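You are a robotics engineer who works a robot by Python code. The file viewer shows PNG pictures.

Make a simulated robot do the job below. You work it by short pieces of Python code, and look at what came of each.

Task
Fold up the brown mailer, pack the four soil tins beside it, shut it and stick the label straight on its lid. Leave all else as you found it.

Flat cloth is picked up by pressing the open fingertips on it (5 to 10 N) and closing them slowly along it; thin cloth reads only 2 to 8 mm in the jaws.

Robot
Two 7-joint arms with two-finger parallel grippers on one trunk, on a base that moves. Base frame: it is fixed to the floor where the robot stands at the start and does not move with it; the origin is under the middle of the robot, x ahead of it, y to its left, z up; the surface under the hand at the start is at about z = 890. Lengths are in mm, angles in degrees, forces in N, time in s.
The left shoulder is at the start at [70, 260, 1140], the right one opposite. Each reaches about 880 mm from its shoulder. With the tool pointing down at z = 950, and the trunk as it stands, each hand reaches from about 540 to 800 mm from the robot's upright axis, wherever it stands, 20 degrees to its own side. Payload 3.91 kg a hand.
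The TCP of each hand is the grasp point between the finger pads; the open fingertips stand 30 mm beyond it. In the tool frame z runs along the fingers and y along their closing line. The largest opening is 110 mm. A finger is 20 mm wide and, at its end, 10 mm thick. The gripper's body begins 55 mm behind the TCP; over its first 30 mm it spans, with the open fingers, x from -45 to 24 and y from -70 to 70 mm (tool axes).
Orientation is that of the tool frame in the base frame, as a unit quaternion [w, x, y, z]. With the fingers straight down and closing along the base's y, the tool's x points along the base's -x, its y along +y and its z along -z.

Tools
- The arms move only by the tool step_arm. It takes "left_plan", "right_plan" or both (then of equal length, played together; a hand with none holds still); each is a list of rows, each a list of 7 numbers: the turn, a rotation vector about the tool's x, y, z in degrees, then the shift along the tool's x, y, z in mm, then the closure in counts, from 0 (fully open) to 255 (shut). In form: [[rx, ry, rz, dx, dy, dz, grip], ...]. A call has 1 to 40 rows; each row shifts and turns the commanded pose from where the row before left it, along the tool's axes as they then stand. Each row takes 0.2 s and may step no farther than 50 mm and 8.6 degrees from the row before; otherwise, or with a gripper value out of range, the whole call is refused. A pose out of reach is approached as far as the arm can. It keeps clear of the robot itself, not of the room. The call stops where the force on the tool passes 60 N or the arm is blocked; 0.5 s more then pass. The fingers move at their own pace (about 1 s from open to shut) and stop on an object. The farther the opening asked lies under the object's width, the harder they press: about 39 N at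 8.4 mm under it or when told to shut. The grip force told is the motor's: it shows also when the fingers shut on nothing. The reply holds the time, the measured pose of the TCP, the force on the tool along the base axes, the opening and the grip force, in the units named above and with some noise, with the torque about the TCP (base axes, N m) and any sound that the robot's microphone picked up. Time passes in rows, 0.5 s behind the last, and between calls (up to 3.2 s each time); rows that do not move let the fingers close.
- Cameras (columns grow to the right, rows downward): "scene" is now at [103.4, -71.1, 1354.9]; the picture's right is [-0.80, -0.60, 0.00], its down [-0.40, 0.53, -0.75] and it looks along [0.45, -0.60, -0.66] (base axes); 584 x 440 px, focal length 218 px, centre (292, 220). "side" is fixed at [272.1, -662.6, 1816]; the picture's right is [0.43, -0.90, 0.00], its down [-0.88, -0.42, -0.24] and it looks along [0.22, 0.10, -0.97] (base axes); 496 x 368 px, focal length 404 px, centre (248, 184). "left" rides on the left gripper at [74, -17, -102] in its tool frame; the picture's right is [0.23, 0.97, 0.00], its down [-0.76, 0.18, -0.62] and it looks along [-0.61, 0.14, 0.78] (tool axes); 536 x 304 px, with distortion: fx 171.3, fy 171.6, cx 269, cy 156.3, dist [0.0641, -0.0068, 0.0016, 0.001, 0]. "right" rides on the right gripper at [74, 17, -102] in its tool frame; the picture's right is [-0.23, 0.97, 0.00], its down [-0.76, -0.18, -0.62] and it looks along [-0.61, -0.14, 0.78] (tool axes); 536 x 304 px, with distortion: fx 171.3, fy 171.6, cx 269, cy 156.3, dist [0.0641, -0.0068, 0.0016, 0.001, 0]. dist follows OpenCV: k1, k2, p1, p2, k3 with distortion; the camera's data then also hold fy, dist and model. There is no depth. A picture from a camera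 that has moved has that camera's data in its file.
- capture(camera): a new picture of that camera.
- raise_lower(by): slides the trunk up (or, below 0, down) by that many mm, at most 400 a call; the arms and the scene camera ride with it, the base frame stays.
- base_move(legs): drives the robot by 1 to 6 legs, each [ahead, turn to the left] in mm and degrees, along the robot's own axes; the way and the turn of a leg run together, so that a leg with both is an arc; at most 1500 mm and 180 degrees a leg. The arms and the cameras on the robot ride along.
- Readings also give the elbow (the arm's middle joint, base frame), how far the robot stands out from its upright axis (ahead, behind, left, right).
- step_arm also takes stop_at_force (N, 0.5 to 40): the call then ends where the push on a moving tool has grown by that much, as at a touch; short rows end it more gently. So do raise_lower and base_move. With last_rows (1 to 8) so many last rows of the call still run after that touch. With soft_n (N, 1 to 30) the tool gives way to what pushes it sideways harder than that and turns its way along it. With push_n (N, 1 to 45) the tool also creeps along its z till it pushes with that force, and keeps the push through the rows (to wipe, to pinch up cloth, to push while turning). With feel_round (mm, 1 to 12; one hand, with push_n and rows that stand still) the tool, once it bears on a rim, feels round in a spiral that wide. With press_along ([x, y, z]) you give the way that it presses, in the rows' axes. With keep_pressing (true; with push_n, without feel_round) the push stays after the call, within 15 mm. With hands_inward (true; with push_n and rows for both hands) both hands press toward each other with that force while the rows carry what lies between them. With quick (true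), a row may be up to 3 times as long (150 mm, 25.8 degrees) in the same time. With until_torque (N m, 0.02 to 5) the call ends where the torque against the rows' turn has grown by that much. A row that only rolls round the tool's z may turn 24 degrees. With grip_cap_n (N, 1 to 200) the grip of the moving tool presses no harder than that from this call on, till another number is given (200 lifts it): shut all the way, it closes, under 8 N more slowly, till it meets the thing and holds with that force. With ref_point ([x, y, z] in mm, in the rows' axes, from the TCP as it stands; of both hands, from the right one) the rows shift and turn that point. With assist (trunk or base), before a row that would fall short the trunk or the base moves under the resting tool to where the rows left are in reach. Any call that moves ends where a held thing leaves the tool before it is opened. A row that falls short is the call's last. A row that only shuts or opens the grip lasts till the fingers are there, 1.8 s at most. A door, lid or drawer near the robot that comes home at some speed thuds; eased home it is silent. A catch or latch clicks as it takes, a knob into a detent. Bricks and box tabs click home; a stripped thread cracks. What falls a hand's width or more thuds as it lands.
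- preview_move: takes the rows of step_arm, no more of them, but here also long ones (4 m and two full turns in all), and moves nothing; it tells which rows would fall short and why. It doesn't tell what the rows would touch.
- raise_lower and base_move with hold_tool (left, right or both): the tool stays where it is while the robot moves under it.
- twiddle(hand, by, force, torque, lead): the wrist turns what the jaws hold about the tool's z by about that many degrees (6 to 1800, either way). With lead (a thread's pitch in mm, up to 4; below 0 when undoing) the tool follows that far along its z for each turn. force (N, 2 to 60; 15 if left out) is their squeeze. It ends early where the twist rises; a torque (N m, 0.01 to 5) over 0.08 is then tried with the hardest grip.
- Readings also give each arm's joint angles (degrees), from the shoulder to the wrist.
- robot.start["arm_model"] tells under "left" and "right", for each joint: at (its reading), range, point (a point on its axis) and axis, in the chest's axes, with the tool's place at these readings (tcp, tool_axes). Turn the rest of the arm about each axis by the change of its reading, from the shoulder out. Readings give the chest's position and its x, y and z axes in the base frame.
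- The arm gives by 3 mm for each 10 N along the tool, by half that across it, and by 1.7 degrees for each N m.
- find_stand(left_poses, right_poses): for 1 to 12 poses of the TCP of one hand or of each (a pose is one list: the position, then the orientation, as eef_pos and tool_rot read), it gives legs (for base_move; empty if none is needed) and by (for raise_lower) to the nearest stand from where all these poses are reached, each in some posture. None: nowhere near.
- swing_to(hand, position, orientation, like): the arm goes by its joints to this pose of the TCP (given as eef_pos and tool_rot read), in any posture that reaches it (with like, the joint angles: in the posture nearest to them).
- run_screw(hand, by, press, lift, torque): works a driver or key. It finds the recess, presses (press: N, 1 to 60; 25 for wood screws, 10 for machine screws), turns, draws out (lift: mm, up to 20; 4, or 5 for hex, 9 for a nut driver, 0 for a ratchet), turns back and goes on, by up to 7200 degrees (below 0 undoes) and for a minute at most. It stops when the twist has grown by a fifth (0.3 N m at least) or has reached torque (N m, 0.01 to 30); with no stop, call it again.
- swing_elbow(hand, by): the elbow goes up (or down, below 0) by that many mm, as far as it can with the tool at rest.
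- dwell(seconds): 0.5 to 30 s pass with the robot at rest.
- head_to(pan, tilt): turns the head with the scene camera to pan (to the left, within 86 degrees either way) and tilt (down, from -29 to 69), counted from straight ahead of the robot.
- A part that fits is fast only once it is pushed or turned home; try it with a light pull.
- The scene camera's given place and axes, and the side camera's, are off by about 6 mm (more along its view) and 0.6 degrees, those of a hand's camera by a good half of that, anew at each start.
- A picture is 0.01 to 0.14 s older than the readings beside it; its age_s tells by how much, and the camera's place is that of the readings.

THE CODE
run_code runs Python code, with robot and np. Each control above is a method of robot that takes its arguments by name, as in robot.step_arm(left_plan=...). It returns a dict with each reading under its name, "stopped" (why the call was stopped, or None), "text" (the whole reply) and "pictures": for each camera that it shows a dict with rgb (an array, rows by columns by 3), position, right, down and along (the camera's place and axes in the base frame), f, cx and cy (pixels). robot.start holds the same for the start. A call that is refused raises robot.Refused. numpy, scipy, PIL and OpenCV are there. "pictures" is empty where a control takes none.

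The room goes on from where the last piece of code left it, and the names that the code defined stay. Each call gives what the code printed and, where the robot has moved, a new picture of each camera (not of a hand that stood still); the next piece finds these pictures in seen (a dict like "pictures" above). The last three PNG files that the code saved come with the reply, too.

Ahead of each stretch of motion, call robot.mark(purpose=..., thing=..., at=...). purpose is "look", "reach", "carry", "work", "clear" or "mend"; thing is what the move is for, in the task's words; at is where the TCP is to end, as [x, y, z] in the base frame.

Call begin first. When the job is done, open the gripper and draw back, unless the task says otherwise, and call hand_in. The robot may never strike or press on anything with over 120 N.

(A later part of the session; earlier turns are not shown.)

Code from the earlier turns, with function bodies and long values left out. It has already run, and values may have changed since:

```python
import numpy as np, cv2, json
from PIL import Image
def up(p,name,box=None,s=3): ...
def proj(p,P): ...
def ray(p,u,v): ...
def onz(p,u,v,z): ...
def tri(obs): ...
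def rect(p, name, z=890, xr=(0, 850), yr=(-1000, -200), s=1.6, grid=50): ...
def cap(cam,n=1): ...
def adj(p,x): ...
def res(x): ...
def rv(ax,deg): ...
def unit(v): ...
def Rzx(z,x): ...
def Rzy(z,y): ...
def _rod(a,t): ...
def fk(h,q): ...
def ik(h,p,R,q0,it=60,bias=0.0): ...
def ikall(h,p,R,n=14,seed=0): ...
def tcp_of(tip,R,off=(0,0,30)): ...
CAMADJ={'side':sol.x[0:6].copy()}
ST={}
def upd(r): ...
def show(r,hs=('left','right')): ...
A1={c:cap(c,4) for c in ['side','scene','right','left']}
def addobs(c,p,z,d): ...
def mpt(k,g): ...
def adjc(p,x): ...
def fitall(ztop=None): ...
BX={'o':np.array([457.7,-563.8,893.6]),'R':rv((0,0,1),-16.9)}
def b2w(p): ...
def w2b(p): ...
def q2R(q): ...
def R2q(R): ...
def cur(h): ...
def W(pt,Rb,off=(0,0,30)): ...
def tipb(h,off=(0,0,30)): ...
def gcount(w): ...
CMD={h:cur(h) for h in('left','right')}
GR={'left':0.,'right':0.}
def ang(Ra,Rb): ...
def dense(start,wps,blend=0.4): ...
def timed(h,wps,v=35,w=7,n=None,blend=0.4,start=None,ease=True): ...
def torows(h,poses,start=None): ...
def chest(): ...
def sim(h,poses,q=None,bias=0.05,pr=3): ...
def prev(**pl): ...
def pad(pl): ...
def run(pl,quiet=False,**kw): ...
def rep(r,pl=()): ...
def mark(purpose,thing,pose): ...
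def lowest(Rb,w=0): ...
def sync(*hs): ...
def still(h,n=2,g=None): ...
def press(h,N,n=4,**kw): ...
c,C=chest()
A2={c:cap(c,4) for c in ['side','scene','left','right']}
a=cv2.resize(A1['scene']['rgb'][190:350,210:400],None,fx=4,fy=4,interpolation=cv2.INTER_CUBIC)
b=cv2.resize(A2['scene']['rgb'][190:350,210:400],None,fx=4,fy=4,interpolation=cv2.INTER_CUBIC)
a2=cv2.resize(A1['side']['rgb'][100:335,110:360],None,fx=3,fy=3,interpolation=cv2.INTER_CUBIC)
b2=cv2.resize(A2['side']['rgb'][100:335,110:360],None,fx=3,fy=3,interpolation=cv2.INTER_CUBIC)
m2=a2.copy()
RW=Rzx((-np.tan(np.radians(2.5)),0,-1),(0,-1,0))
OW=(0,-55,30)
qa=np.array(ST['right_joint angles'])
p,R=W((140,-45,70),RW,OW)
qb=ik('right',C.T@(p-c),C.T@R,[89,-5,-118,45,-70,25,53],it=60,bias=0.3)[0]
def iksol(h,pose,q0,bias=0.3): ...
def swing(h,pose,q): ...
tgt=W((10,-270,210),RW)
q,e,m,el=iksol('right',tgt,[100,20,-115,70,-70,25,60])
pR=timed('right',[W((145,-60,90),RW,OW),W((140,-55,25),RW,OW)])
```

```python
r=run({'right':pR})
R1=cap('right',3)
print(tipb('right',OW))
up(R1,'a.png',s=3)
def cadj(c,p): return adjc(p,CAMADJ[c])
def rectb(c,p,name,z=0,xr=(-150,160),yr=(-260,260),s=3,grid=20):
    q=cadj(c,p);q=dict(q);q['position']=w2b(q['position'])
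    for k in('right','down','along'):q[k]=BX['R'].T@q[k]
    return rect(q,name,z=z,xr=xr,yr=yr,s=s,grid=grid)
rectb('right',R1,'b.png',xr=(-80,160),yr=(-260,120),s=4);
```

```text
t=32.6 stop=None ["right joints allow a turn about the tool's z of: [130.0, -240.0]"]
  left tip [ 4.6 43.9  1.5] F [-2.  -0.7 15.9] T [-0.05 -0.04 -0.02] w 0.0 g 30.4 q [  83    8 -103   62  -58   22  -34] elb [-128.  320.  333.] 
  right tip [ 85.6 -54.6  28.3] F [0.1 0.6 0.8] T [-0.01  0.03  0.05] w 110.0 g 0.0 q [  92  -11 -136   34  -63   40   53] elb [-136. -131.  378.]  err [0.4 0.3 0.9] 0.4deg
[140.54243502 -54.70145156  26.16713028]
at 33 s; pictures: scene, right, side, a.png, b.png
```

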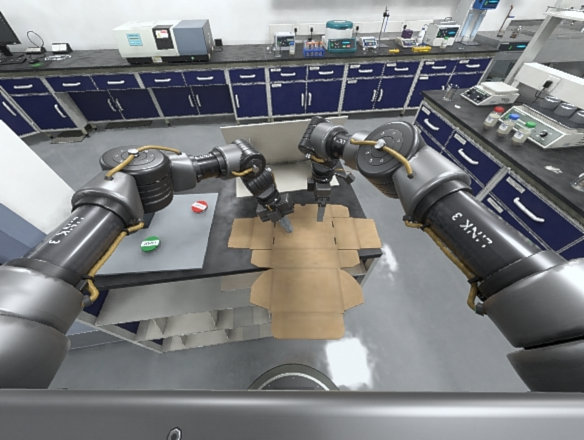

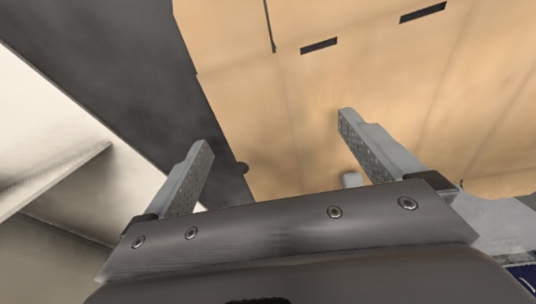

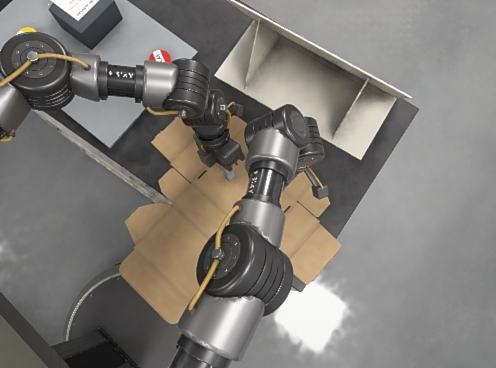

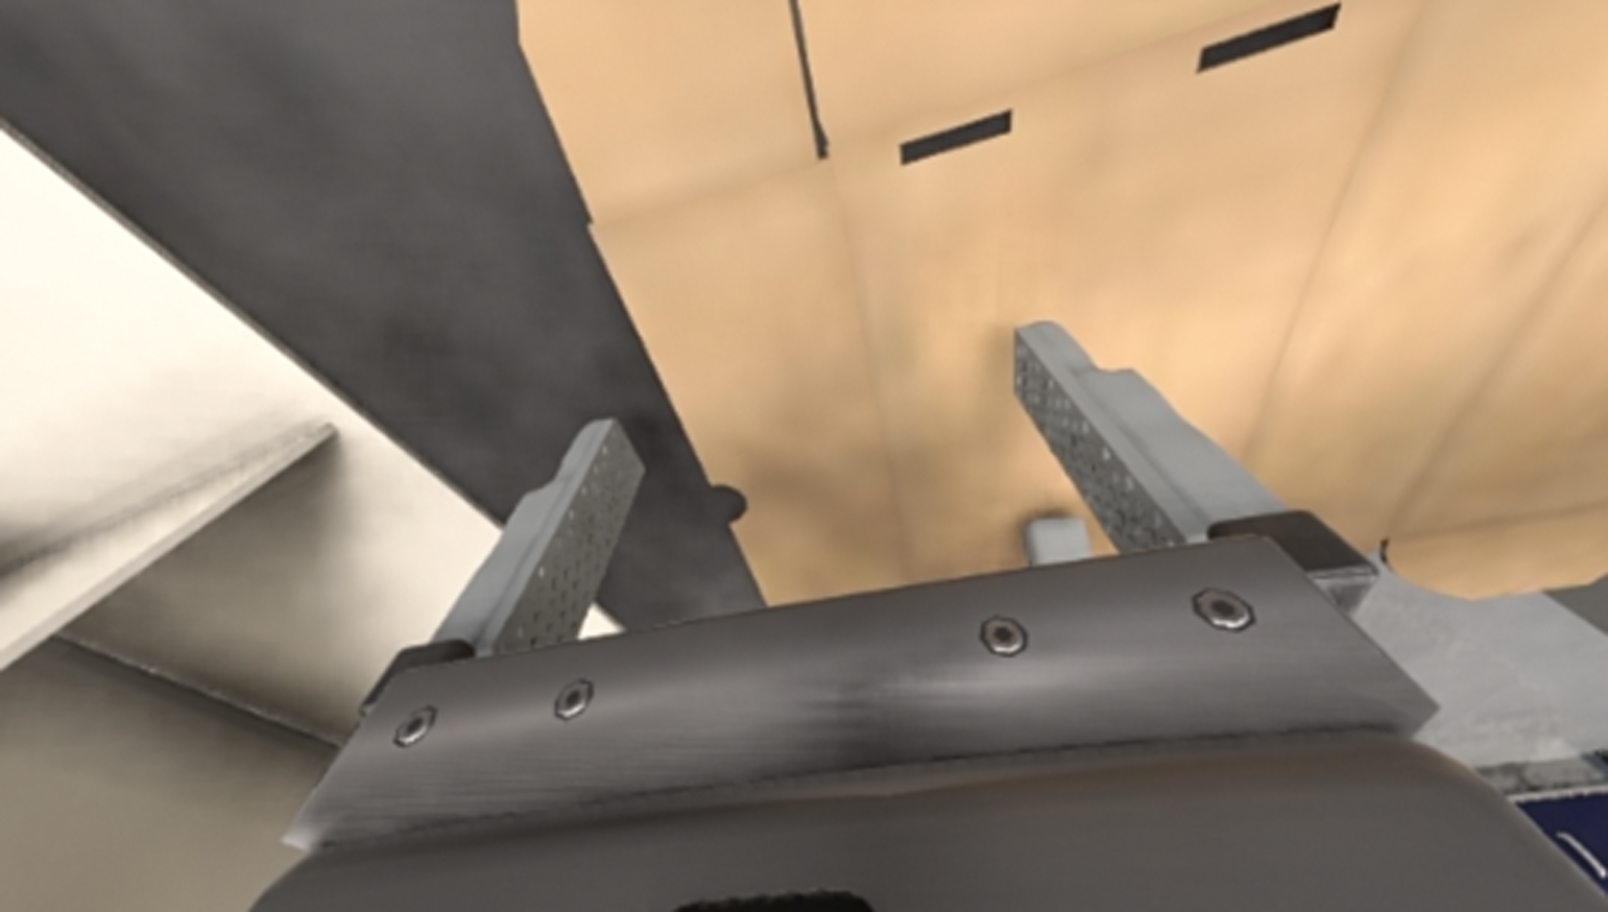

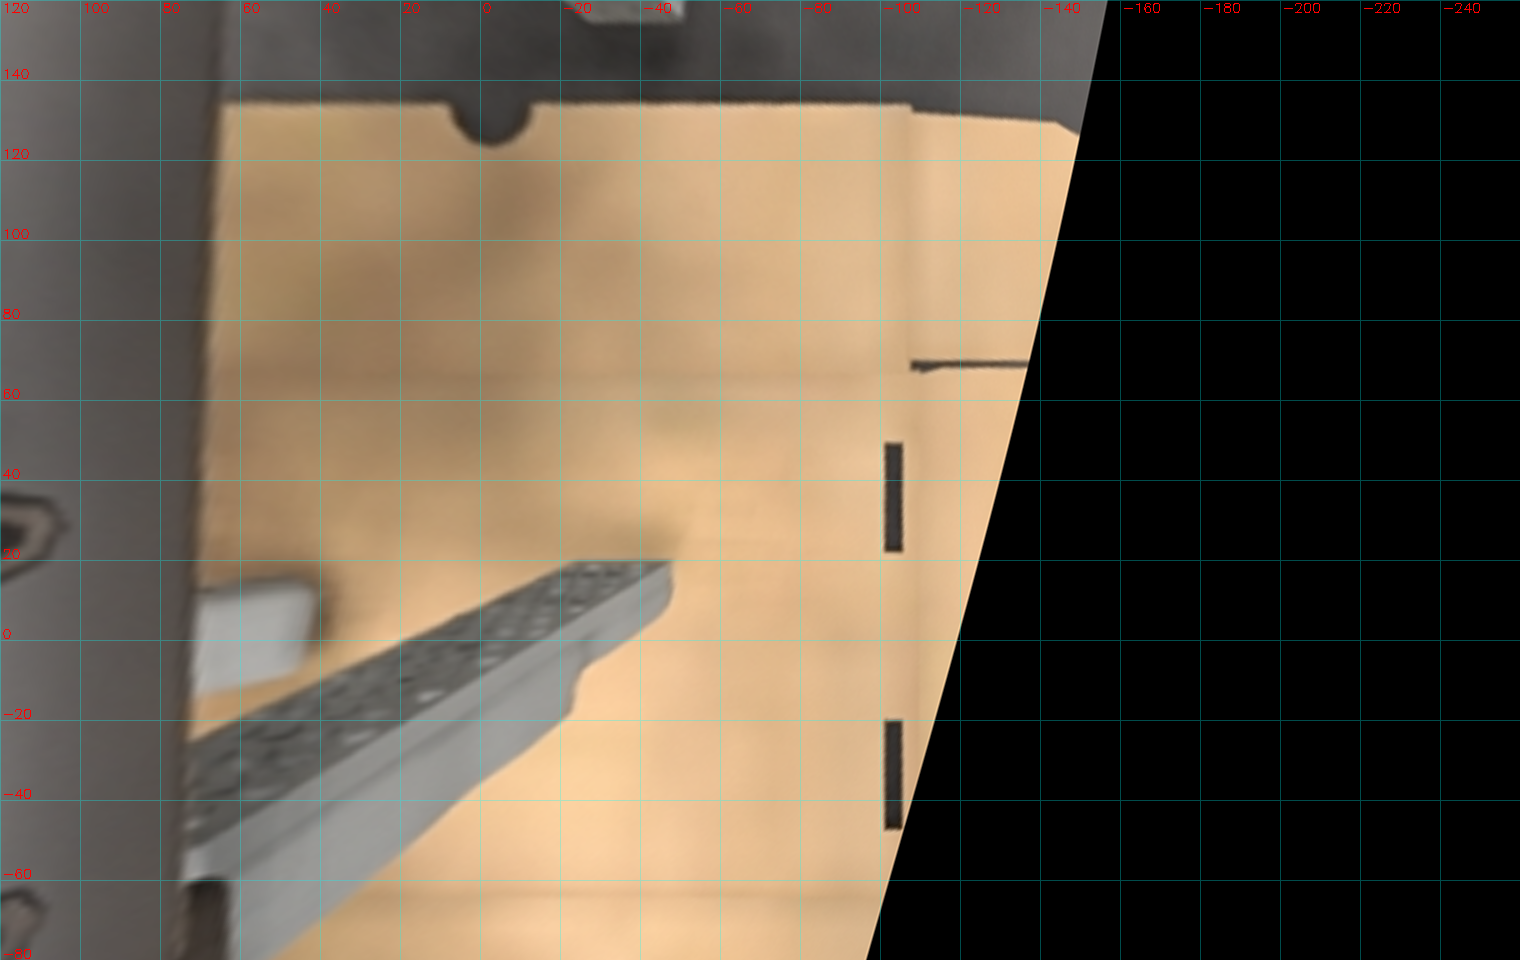

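```python
mark('reach','brown mailer front wall',W((134,-55,-2),RW,OW))
r=run({'right':timed('right',[W((138,-55,5),RW,OW)],v=10,ease=False)+timed('right',[W((138,-55,-7),RW,OW)],v=1.5,ease=False,start=W((138,-55,5),RW,OW)+(0,))},stop_at_force=2)
t=tipb('right',OW);print('outer tip',t.round(2))
```

```text
t=35.5 stop=stopped in row 11 (right hand): the force on the tool changed by as much as was asked; the commanded pose now lies on the row's line, as far along as the tool got ["right joints allow a turn about the tool's z of: [130.0, -240.0]", "stopped in row 11 (right hand): the force on the tool changed by as much as was asked; the commanded pose now lies on the row's line, as far along as the tool got"]
  left tip [ 4.6 43.9  1.5] F [-0.7  0.4 15.2] T [-0.08  0.02  0.  ] w 0.0 g 30.1 q [  83    8 -103   62  -58   22  -34] elb [-128.  320.  333.] 
  right tip [ 84.2 -54.3   0.2] F [ 0.2 -0.  -0.1] T [ 0.    0.02 -0.01] w 110.0 g 0.1 q [  88  -12 -138   31  -60   40   53] elb [-136. -129.  352.]  err [0.9 0.6 4.8] 0.4deg
outer tip [139.12 -54.35  -1.85]
at 35 s; pictures: scene, right, side
```

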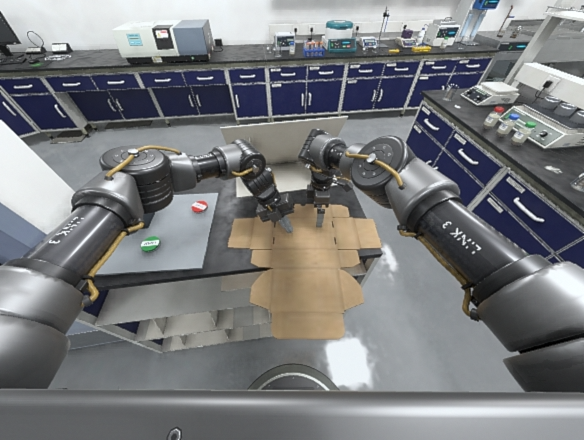

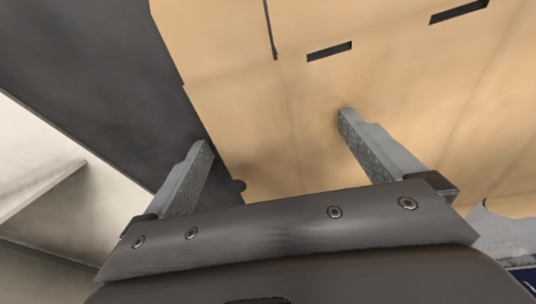

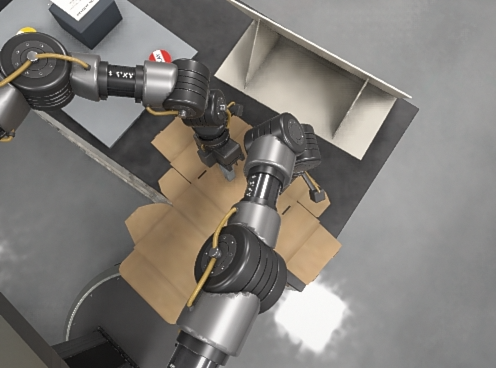

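```python
def rel(h,d,n,hold=0,g=None,rot=None,about=None):
    "poses: shift d (box axes) in n rows from the commanded pose; rot=(axis,deg) about tool point 'about'"
    p,R=CMD[h];out=[]
    for i in range(1,n+1):
        f=i/n;Q=R;pp=p
        if rot is not None:
            Q=rv(BX['R']@np.array(rot[0],float),rot[1]*f)@R;o=np.array(about if about is not None else (0,0,30),float);pp=p+R@o-Q@o
        out.append((pp+BX['R']@np.array(d,float)*f,Q,GR[h] if g is None else GR[h]+(g-GR[h])*f))
    return out+[out[-1]]*hold
mark('work','brown mailer front wall',W((133,-55,-2),RW,OW))
r=run({'right':rel('right',(-6,0,-0.8),4,hold=3)});print(tipb('right',OW).round(2))
```

```text
t=36.9 stop=None ["right joints allow a turn about the tool's z of: [130.0, -240.0]"]
  left tip [ 4.7 43.9  1.5] F [-1.3  0.2 16.6] T [-0.11 -0.03  0.01] w 0.0 g 30.2 q [  83    8 -103   62  -58   22  -34] elb [-128.  320.  333.] 
  right tip [ 78.1 -53.8  -0.7] F [ 1.4 -0.9  2.3] T [-0.05 -0.25 -0.02] w 110.0 g 0.1 q [  89  -10 -134   36  -62   35   54] elb [-138. -142.  360.]  err [-0.3  0.5 -0.1] 0.4deg
[133.03 -53.88  -2.36]
at 37 s; pictures: scene, right, side
```

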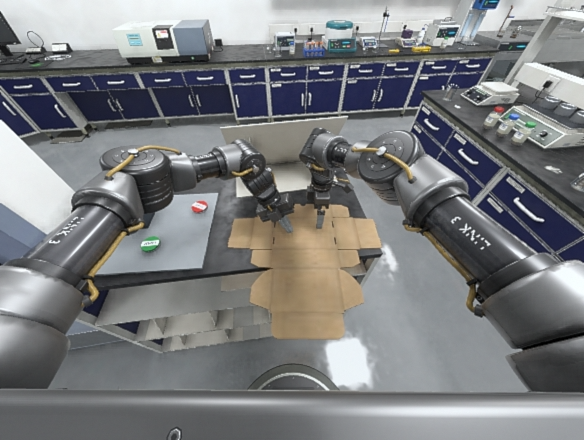

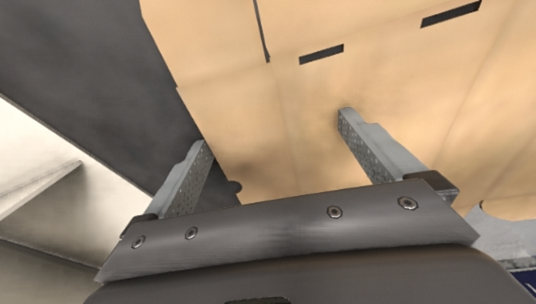

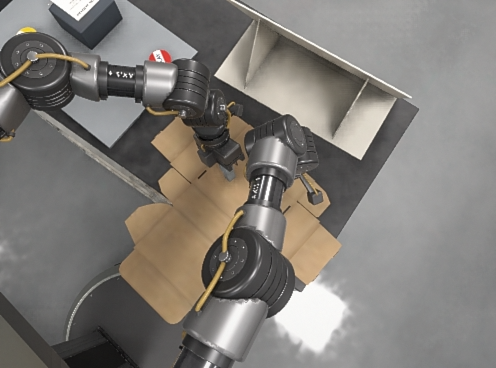

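```python
R2=cap('right',4)
up(R2,'a.png',box=(150,100,270,210),s=10)
rectb('right',R2,'b.png',xr=(40,160),yr=(-130,30),s=8,grid=10);
p,R=cur('right')
for o in[(10,-55,30),(-10,-55,30),(10,55,30),(-10,55,30)]:print(o,(proj(cadj('right',R2),p+R@np.array(o))[0]-(150,100))*10)
```

```text
(10, -55, 30) [566.59907224 381.28982107]
(-10, -55, 30) [666.31723137 560.91793552]
(10, 55, 30) [1902.49177633   82.87797619]
(-10, 55, 30) [1897.62301046  309.01092239]
at 37 s; pictures: a.png, b.png
```

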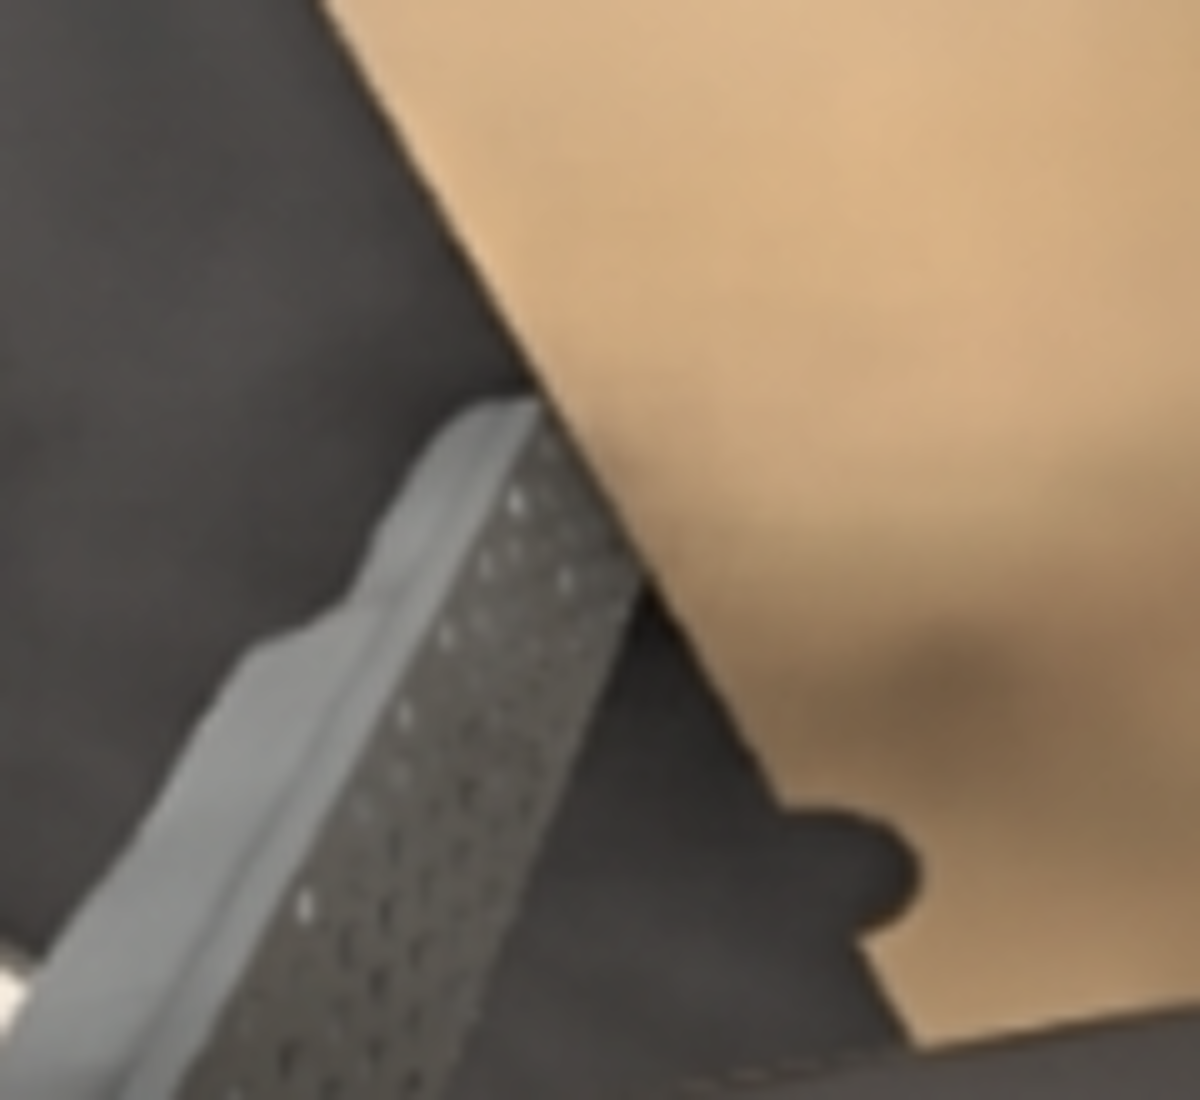

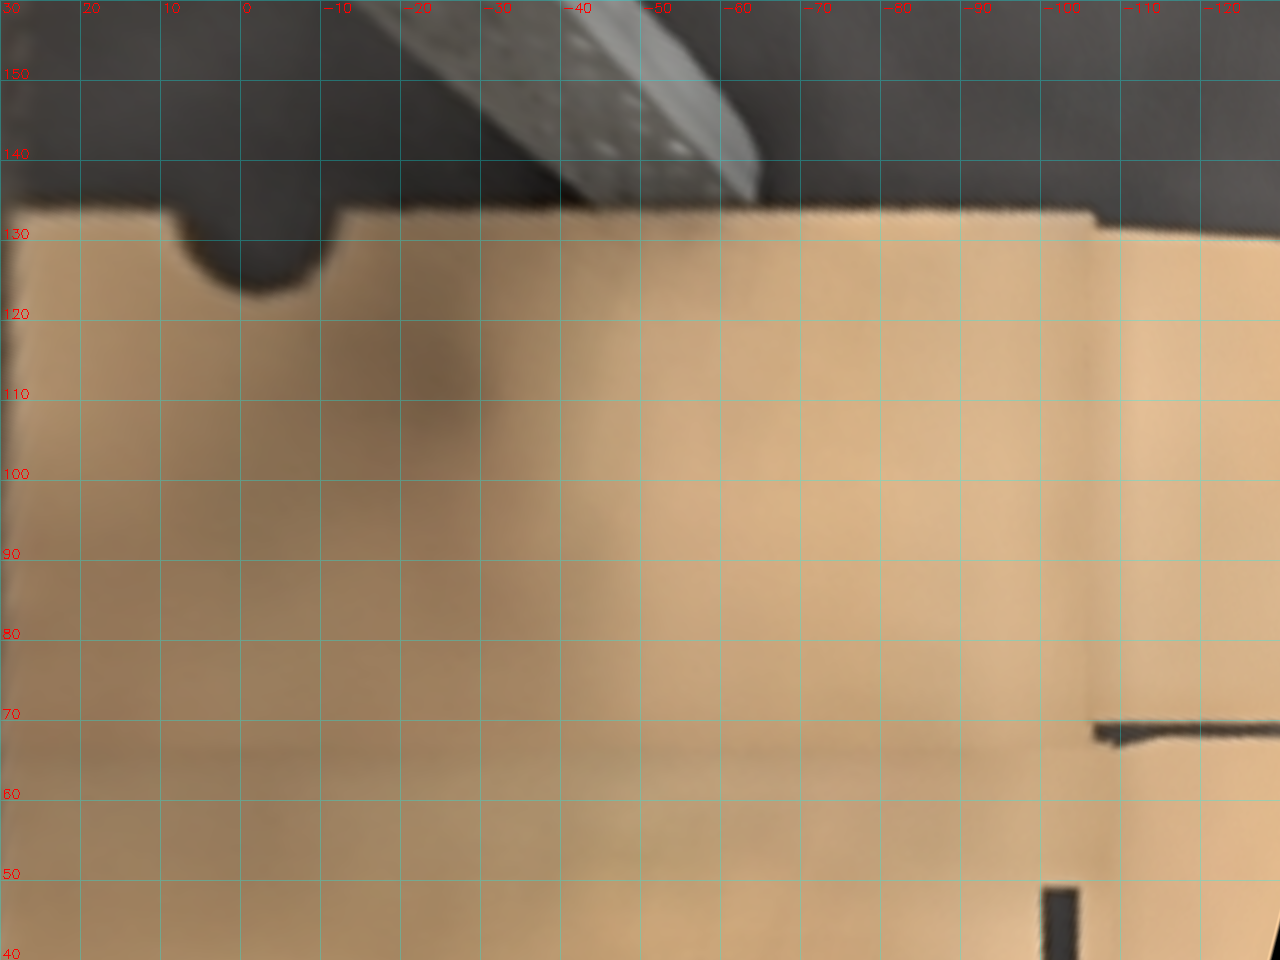

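```python
r=run({'right':rel('right',(-2.0,0,0.1),2,hold=3)});print(tipb('right',OW).round(2))
R3=cap('right',3)
up(R3,'a.png',box=(150,100,270,210),s=8)
```

```text
t=38.0 stop=None ["right joints allow a turn about the tool's z of: [130.0, -240.0]"]
  left tip [ 4.6 43.8  1.5] F [-3.  -0.5 15.4] T [-0.11  0.03 -0.02] w 0.0 g 30.6 q [  83    8 -103   62  -58   22  -34] elb [-128.  320.  333.] 
  right tip [ 80.3 -55.1  -0.8] F [5.9 1.4 2.8] T [ 0.   -0.29  0.07] w 110.0 g 0.4 q [  90   -9 -132   37  -62   34   54] elb [-135. -144.  360.]  err [ 3.9 -0.8 -0.3] 0.6deg
[135.3  -55.04  -2.31]
at 38 s; pictures: scene, side, a.png
```

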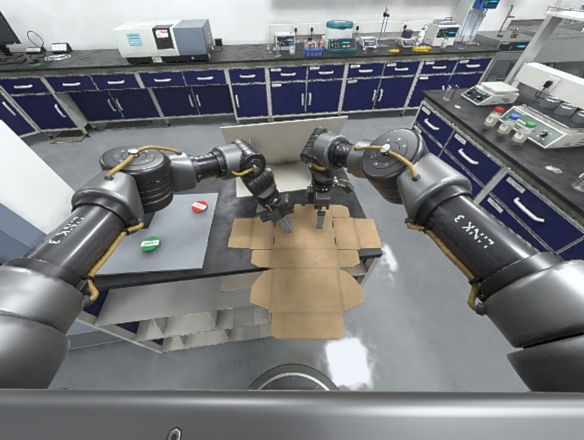

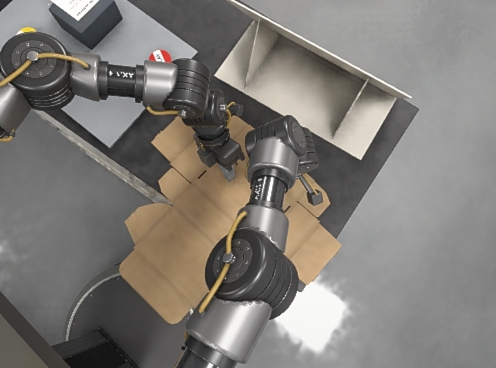

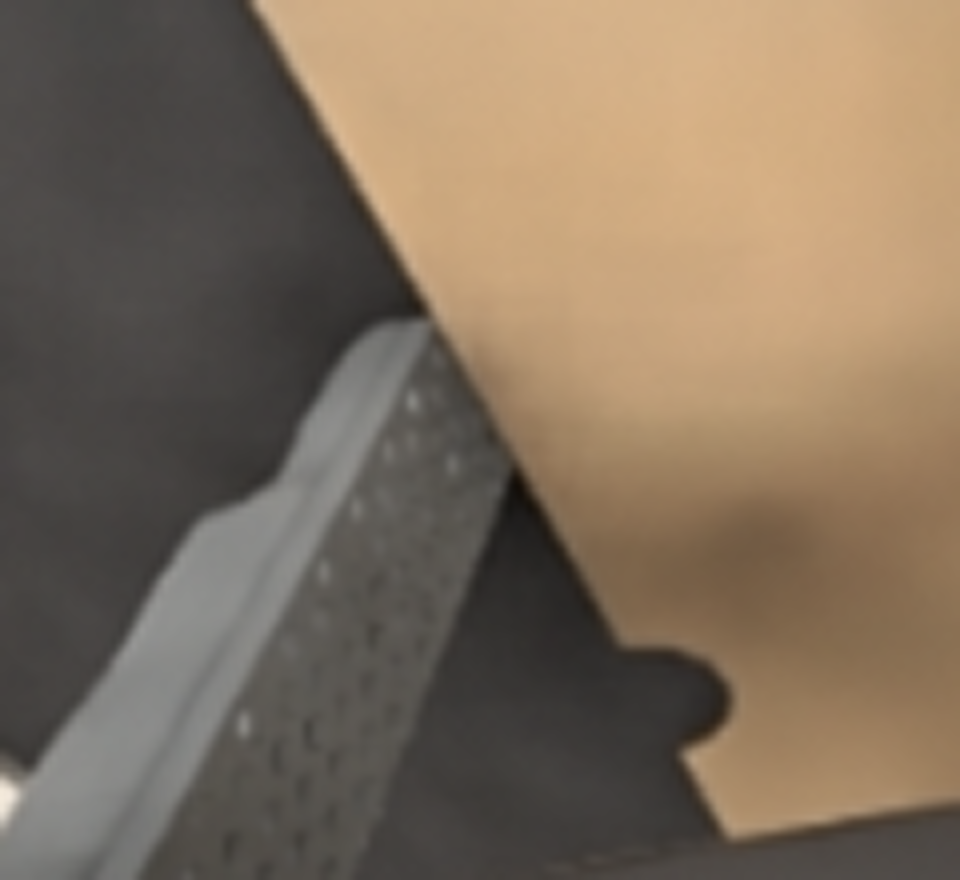

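```python
mark('work','brown mailer front wall',W((126,-55,26),RW,OW))
P_edge=CMD['right'][0].copy();R_edge=CMD['right'][1].copy()
def arcF(th,r=65.,dz=0,dx=0): 
    t=np.radians(th);return (P_edge+BX['R']@np.array([r*(np.cos(t)-1)+0.8*np.sin(t)+dx,0,r*np.sin(t)+dz]),R_edge,0)
r=run({'right':[arcF(t) for t in(0.7,2,4,7,10,14,18,22,25,25,25)]});print(tipb('right',OW).round(2))
R3=cap('right',2)
up(R3,'a.png',s=3)
```

```text
t=40.3 stop=None ["right joints allow a turn about the tool's z of: [140.0, -240.0]"]
  left tip [ 4.4 43.8  1.5] F [-1.8  0.3 15.1] T [-0.08 -0.01 -0.03] w 0.0 g 30.1 q [  83    8 -103   62  -58   22  -34] elb [-128.  320.  333.] 
  right tip [ 69.5 -55.1  25. ] F [ 0.1 -0.7  0.4] T [-0.01 -0.01  0.01] w 110.0 g 0.0 q [  93   -6 -128   44  -65   31   55] elb [-129. -162.  388.]  err [-0.9 -0.8 -2. ] 0.1deg
[124.48 -55.18  22.89]
at 40 s; pictures: scene, right, side, a.png
```

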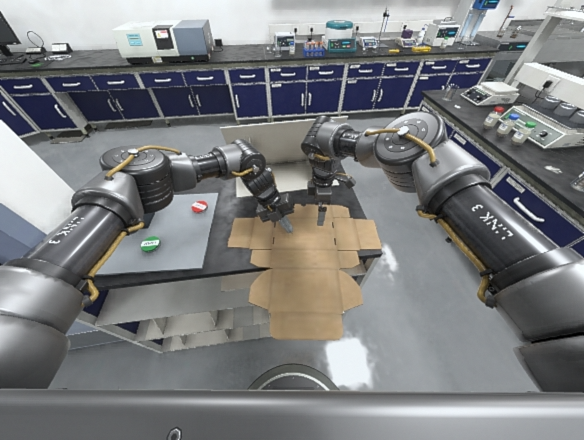

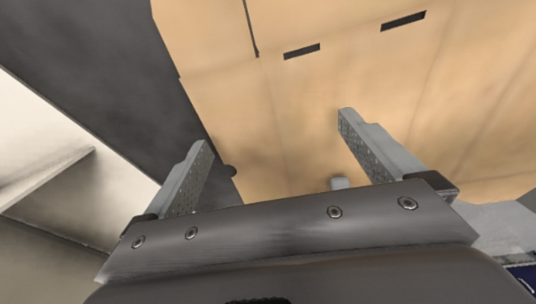

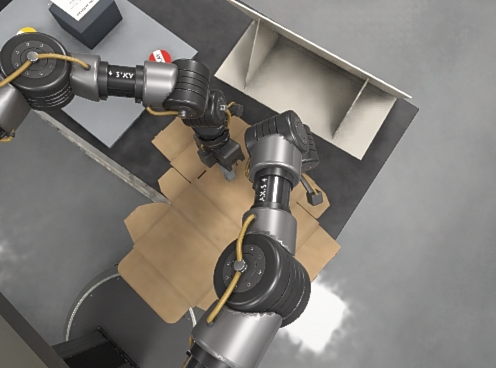

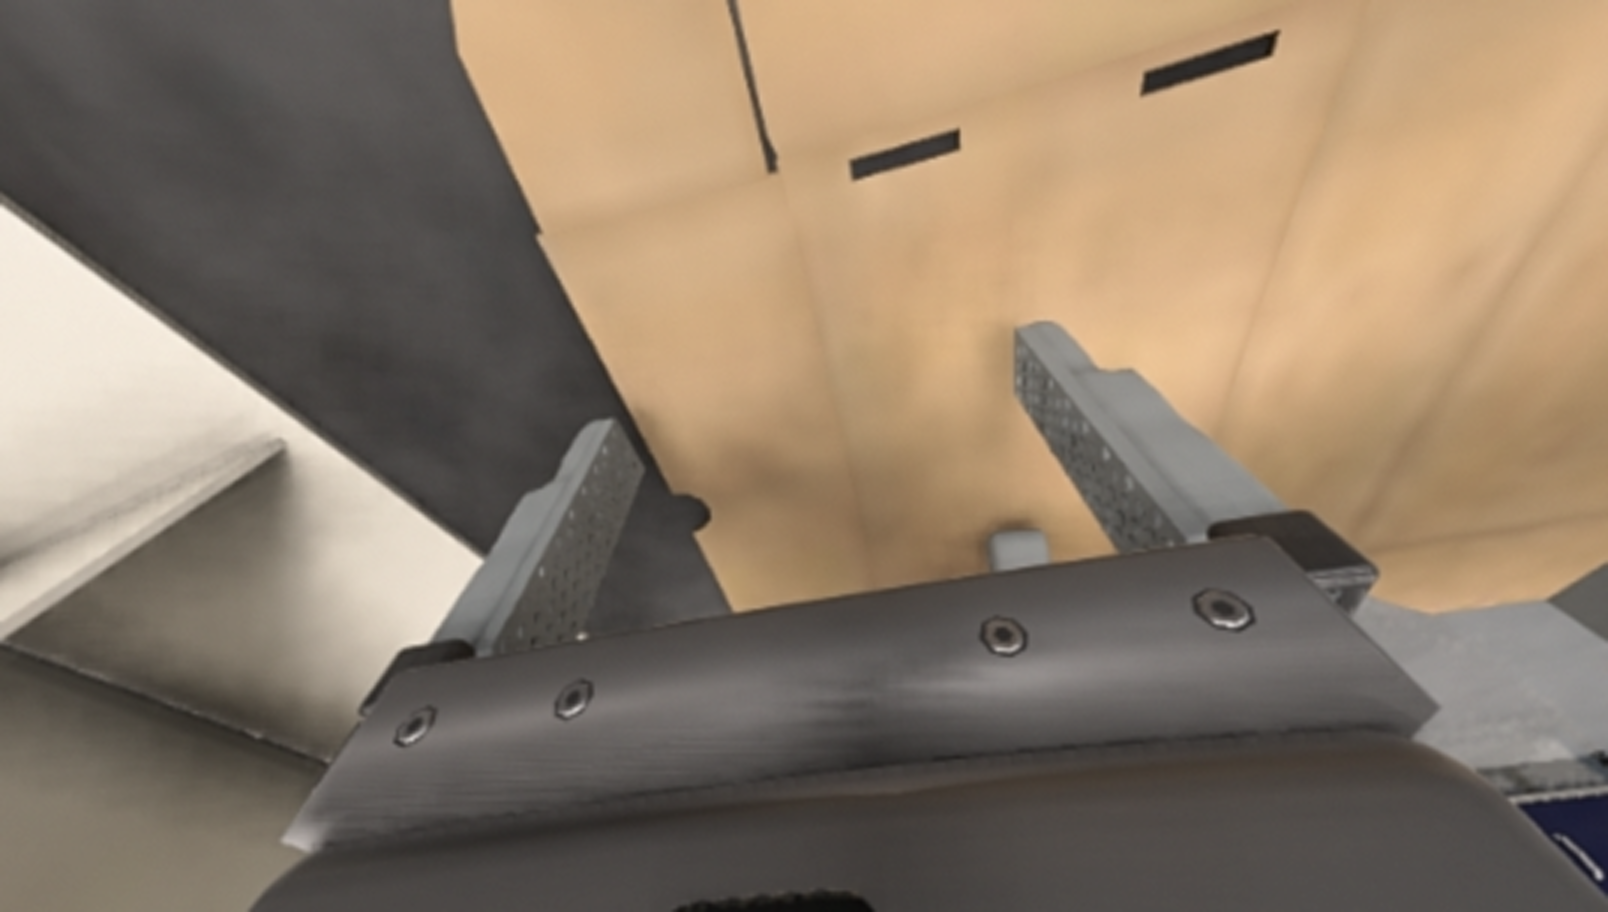

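```python
A3={c:cap(c,4) for c in ['side','scene','left']};A3['right']=R3
def dif(a,b,box,s):
    a=cv2.resize(a['rgb'][box[1]:box[3],box[0]:box[2]],None,fx=s,fy=s,interpolation=cv2.INTER_CUBIC);b=cv2.resize(b['rgb'][box[1]:box[3],box[0]:box[2]],None,fx=s,fy=s,interpolation=cv2.INTER_CUBIC)
    m=a.copy();m[...,1]=b[...,0];m[...,2]=b[...,0];return m
Image.fromarray(dif(A2['scene'],A3['scene'],(210,190,400,350),6)).save('a.png')
Image.fromarray(dif(A2['left'],A3['left'],(0,0,536,220),3)).save('b.png')
rectb('right',R3,'c.png',xr=(-80,160),yr=(-180,60),s=5,grid=10);
```

```text
at 40 s; pictures: a.png, b.png, c.png
```

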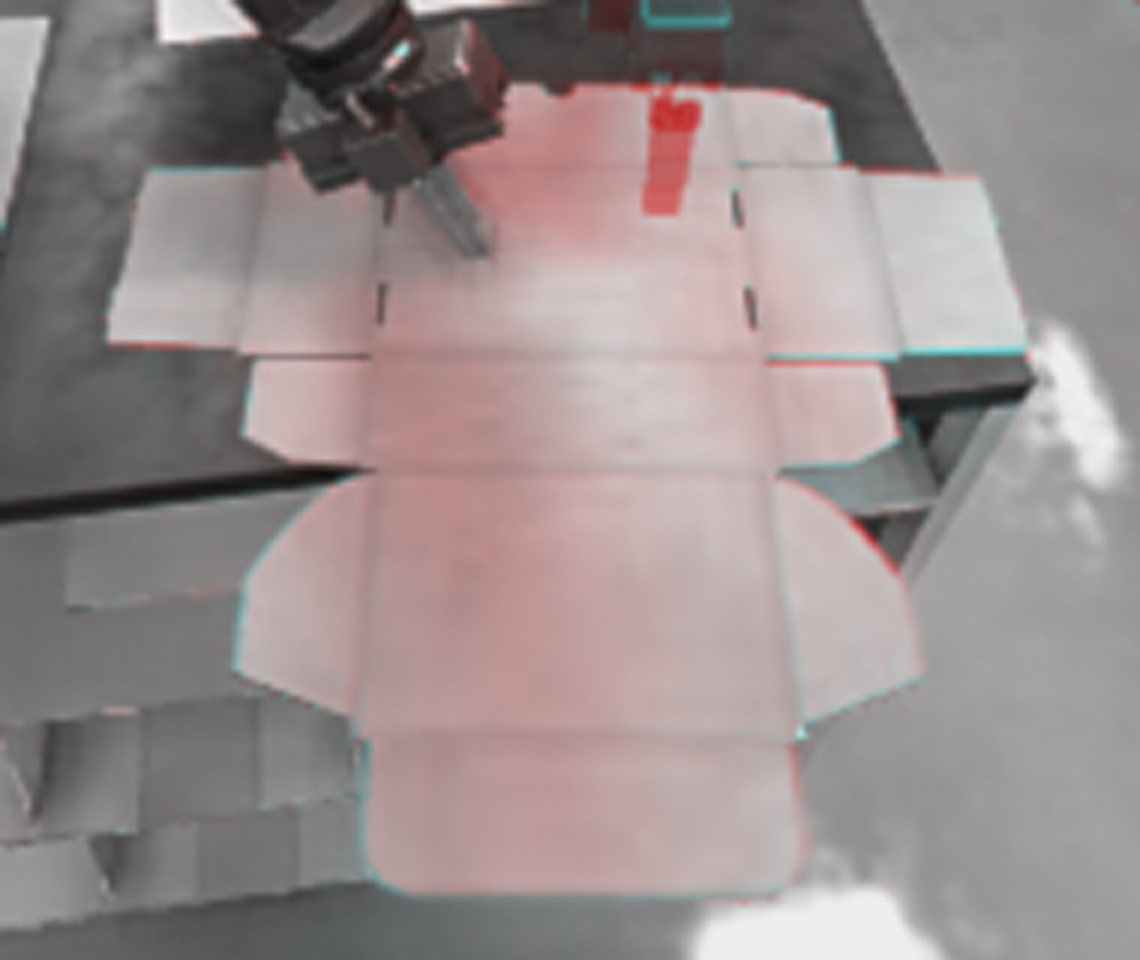

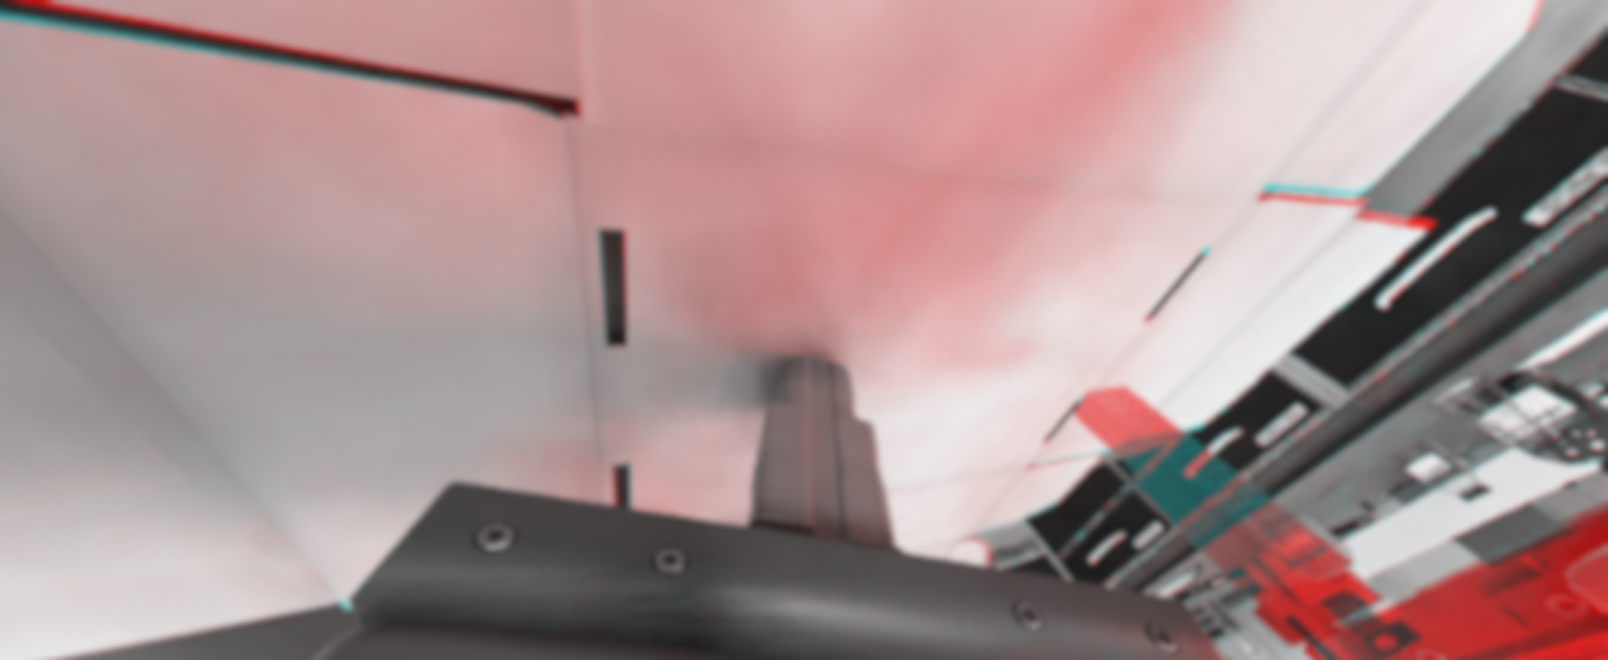

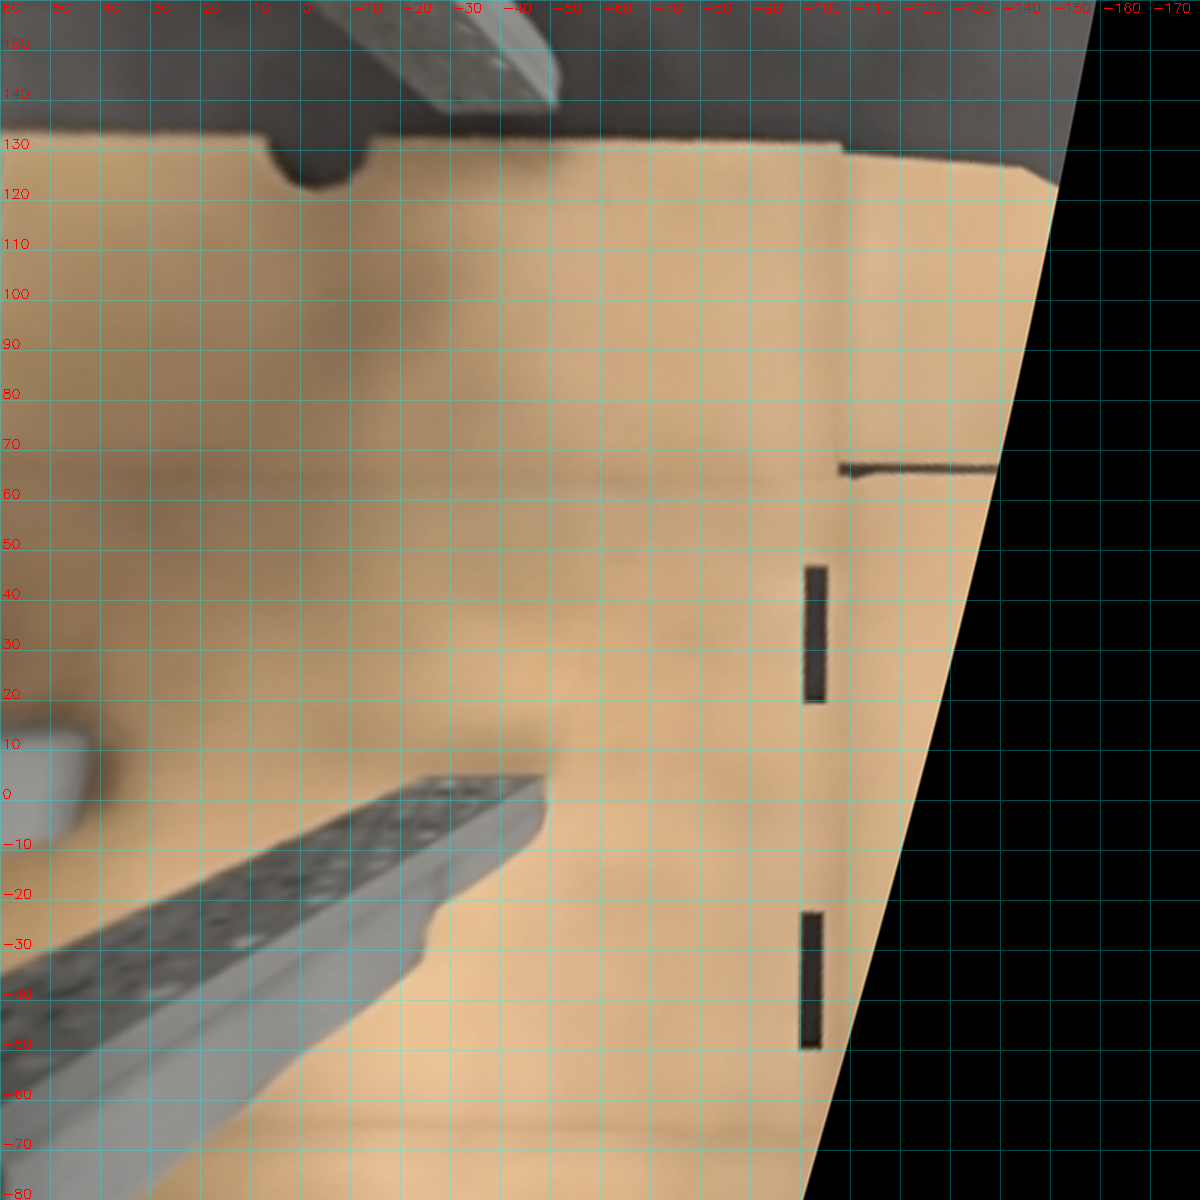

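```python
mark('mend','brown mailer front wall',W((131,-38,-3),RW,OW))
r=press('left',25,n=3,quiet=True)
Re=CMD['right'][1];pe=P_edge+BX['R']@np.array([0,17,0])
def E(dx,dz,dy=0): return (pe+BX['R']@np.array([dx,dy,dz]),Re,0)
print(w2b(P_edge+Re@np.array(OW)))
pR=timed('right',[E(6,12),E(4.5,2)],v=10,ease=False)+[E(4,0.3),E(3,-0.6),E(1.5,-0.8),E(0,-0.8),E(0,-0.8),E(0,-0.8)]
prev(right=pR)
r=run({'right':pR});print(tipb('right',OW).round(2))
R3=cap('right',2)
up(R3,'a.png',box=(150,100,270,210),s=8)
```

```text
[131.1175112  -54.35107803  -2.5465489 ]
every row is in reach
t=43.2 stop=None ["right joints allow a turn about the tool's z of: [130.0, -240.0]"]
  left tip [ 4.3 43.7  1.4] F [-2.7  1.5 23.9] T [-0.09  0.02 -0.01] w 0.0 g 30.2 q [  83    8 -103   62  -58   22  -34] elb [-126.  319.  331.] 
  right tip [ 77.5 -37.8  -1.2] F [3.6 1.6 1.6] T [ 0.01 -0.26  0.04] w 110.0 g 0.1 q [  88  -12 -134   32  -62   37   54] elb [-140. -122.  355.]  err [ 1.1 -0.6  0.1] 0.4deg
[132.47 -37.95  -2.88]
at 43 s; pictures: scene, right, side, a.png
```

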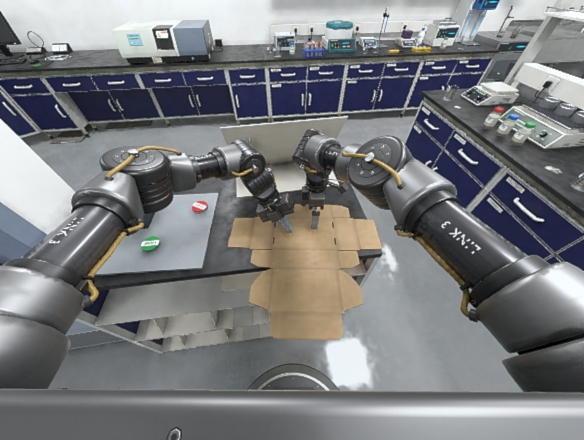

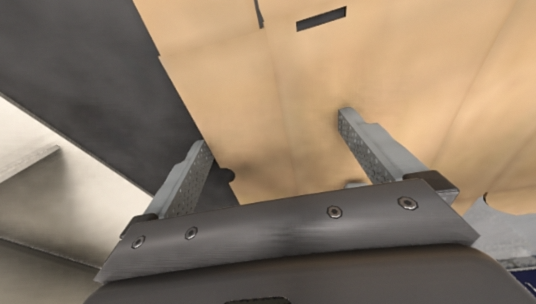

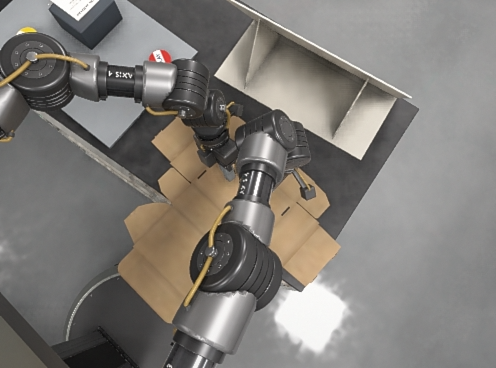

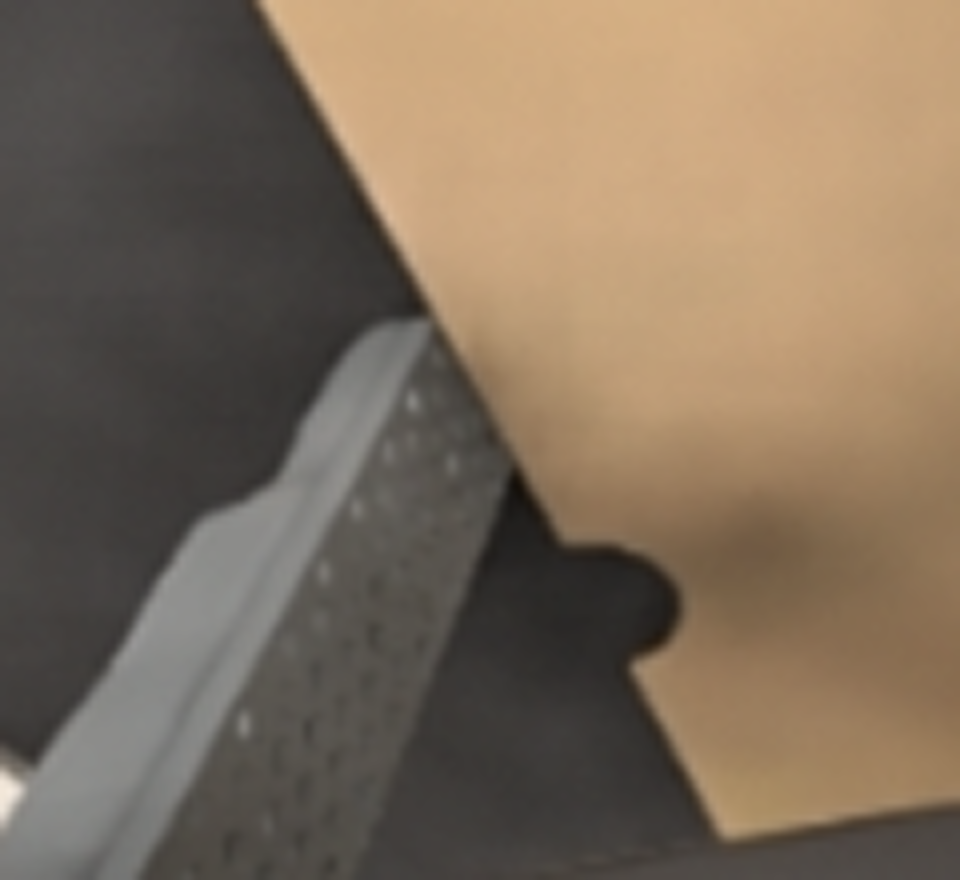

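```python
mark('work','brown mailer front wall',E(-14,33))
r=run({'right':[E(-1.5,-1.0),E(-2.5,3),E(-4,10),E(-6.5,18),E(-10,26),E(-14,33),E(-14,33),E(-14,33)]});print(tipb('right',OW).round(2))
R3=cap('right',2)
up(R3,'a.png',s=3)
```

```text
t=45.5 stop=None ["right joints allow a turn about the tool's z of: [130.0, -250.0]"]
  left tip [ 4.1 43.7  1.4] F [-4.1  1.2 24.1] T [-0.12 -0.01 -0.03] w 0.0 g 30.2 q [  83    8 -103   62  -58   22  -34] elb [-126.  319.  331.] 
  right tip [ 61.5 -37.6  30.1] F [-0.1 -0.4 -0.1] T [0.   0.02 0.  ] w 110.0 g 0.1 q [  93   -8 -126   44  -67   30   56] elb [-131. -151.  388.]  err [-0.5 -0.2 -2.4] 0.3deg
[116.44 -37.49  27.84]
at 46 s; pictures: scene, right, side, a.png
```

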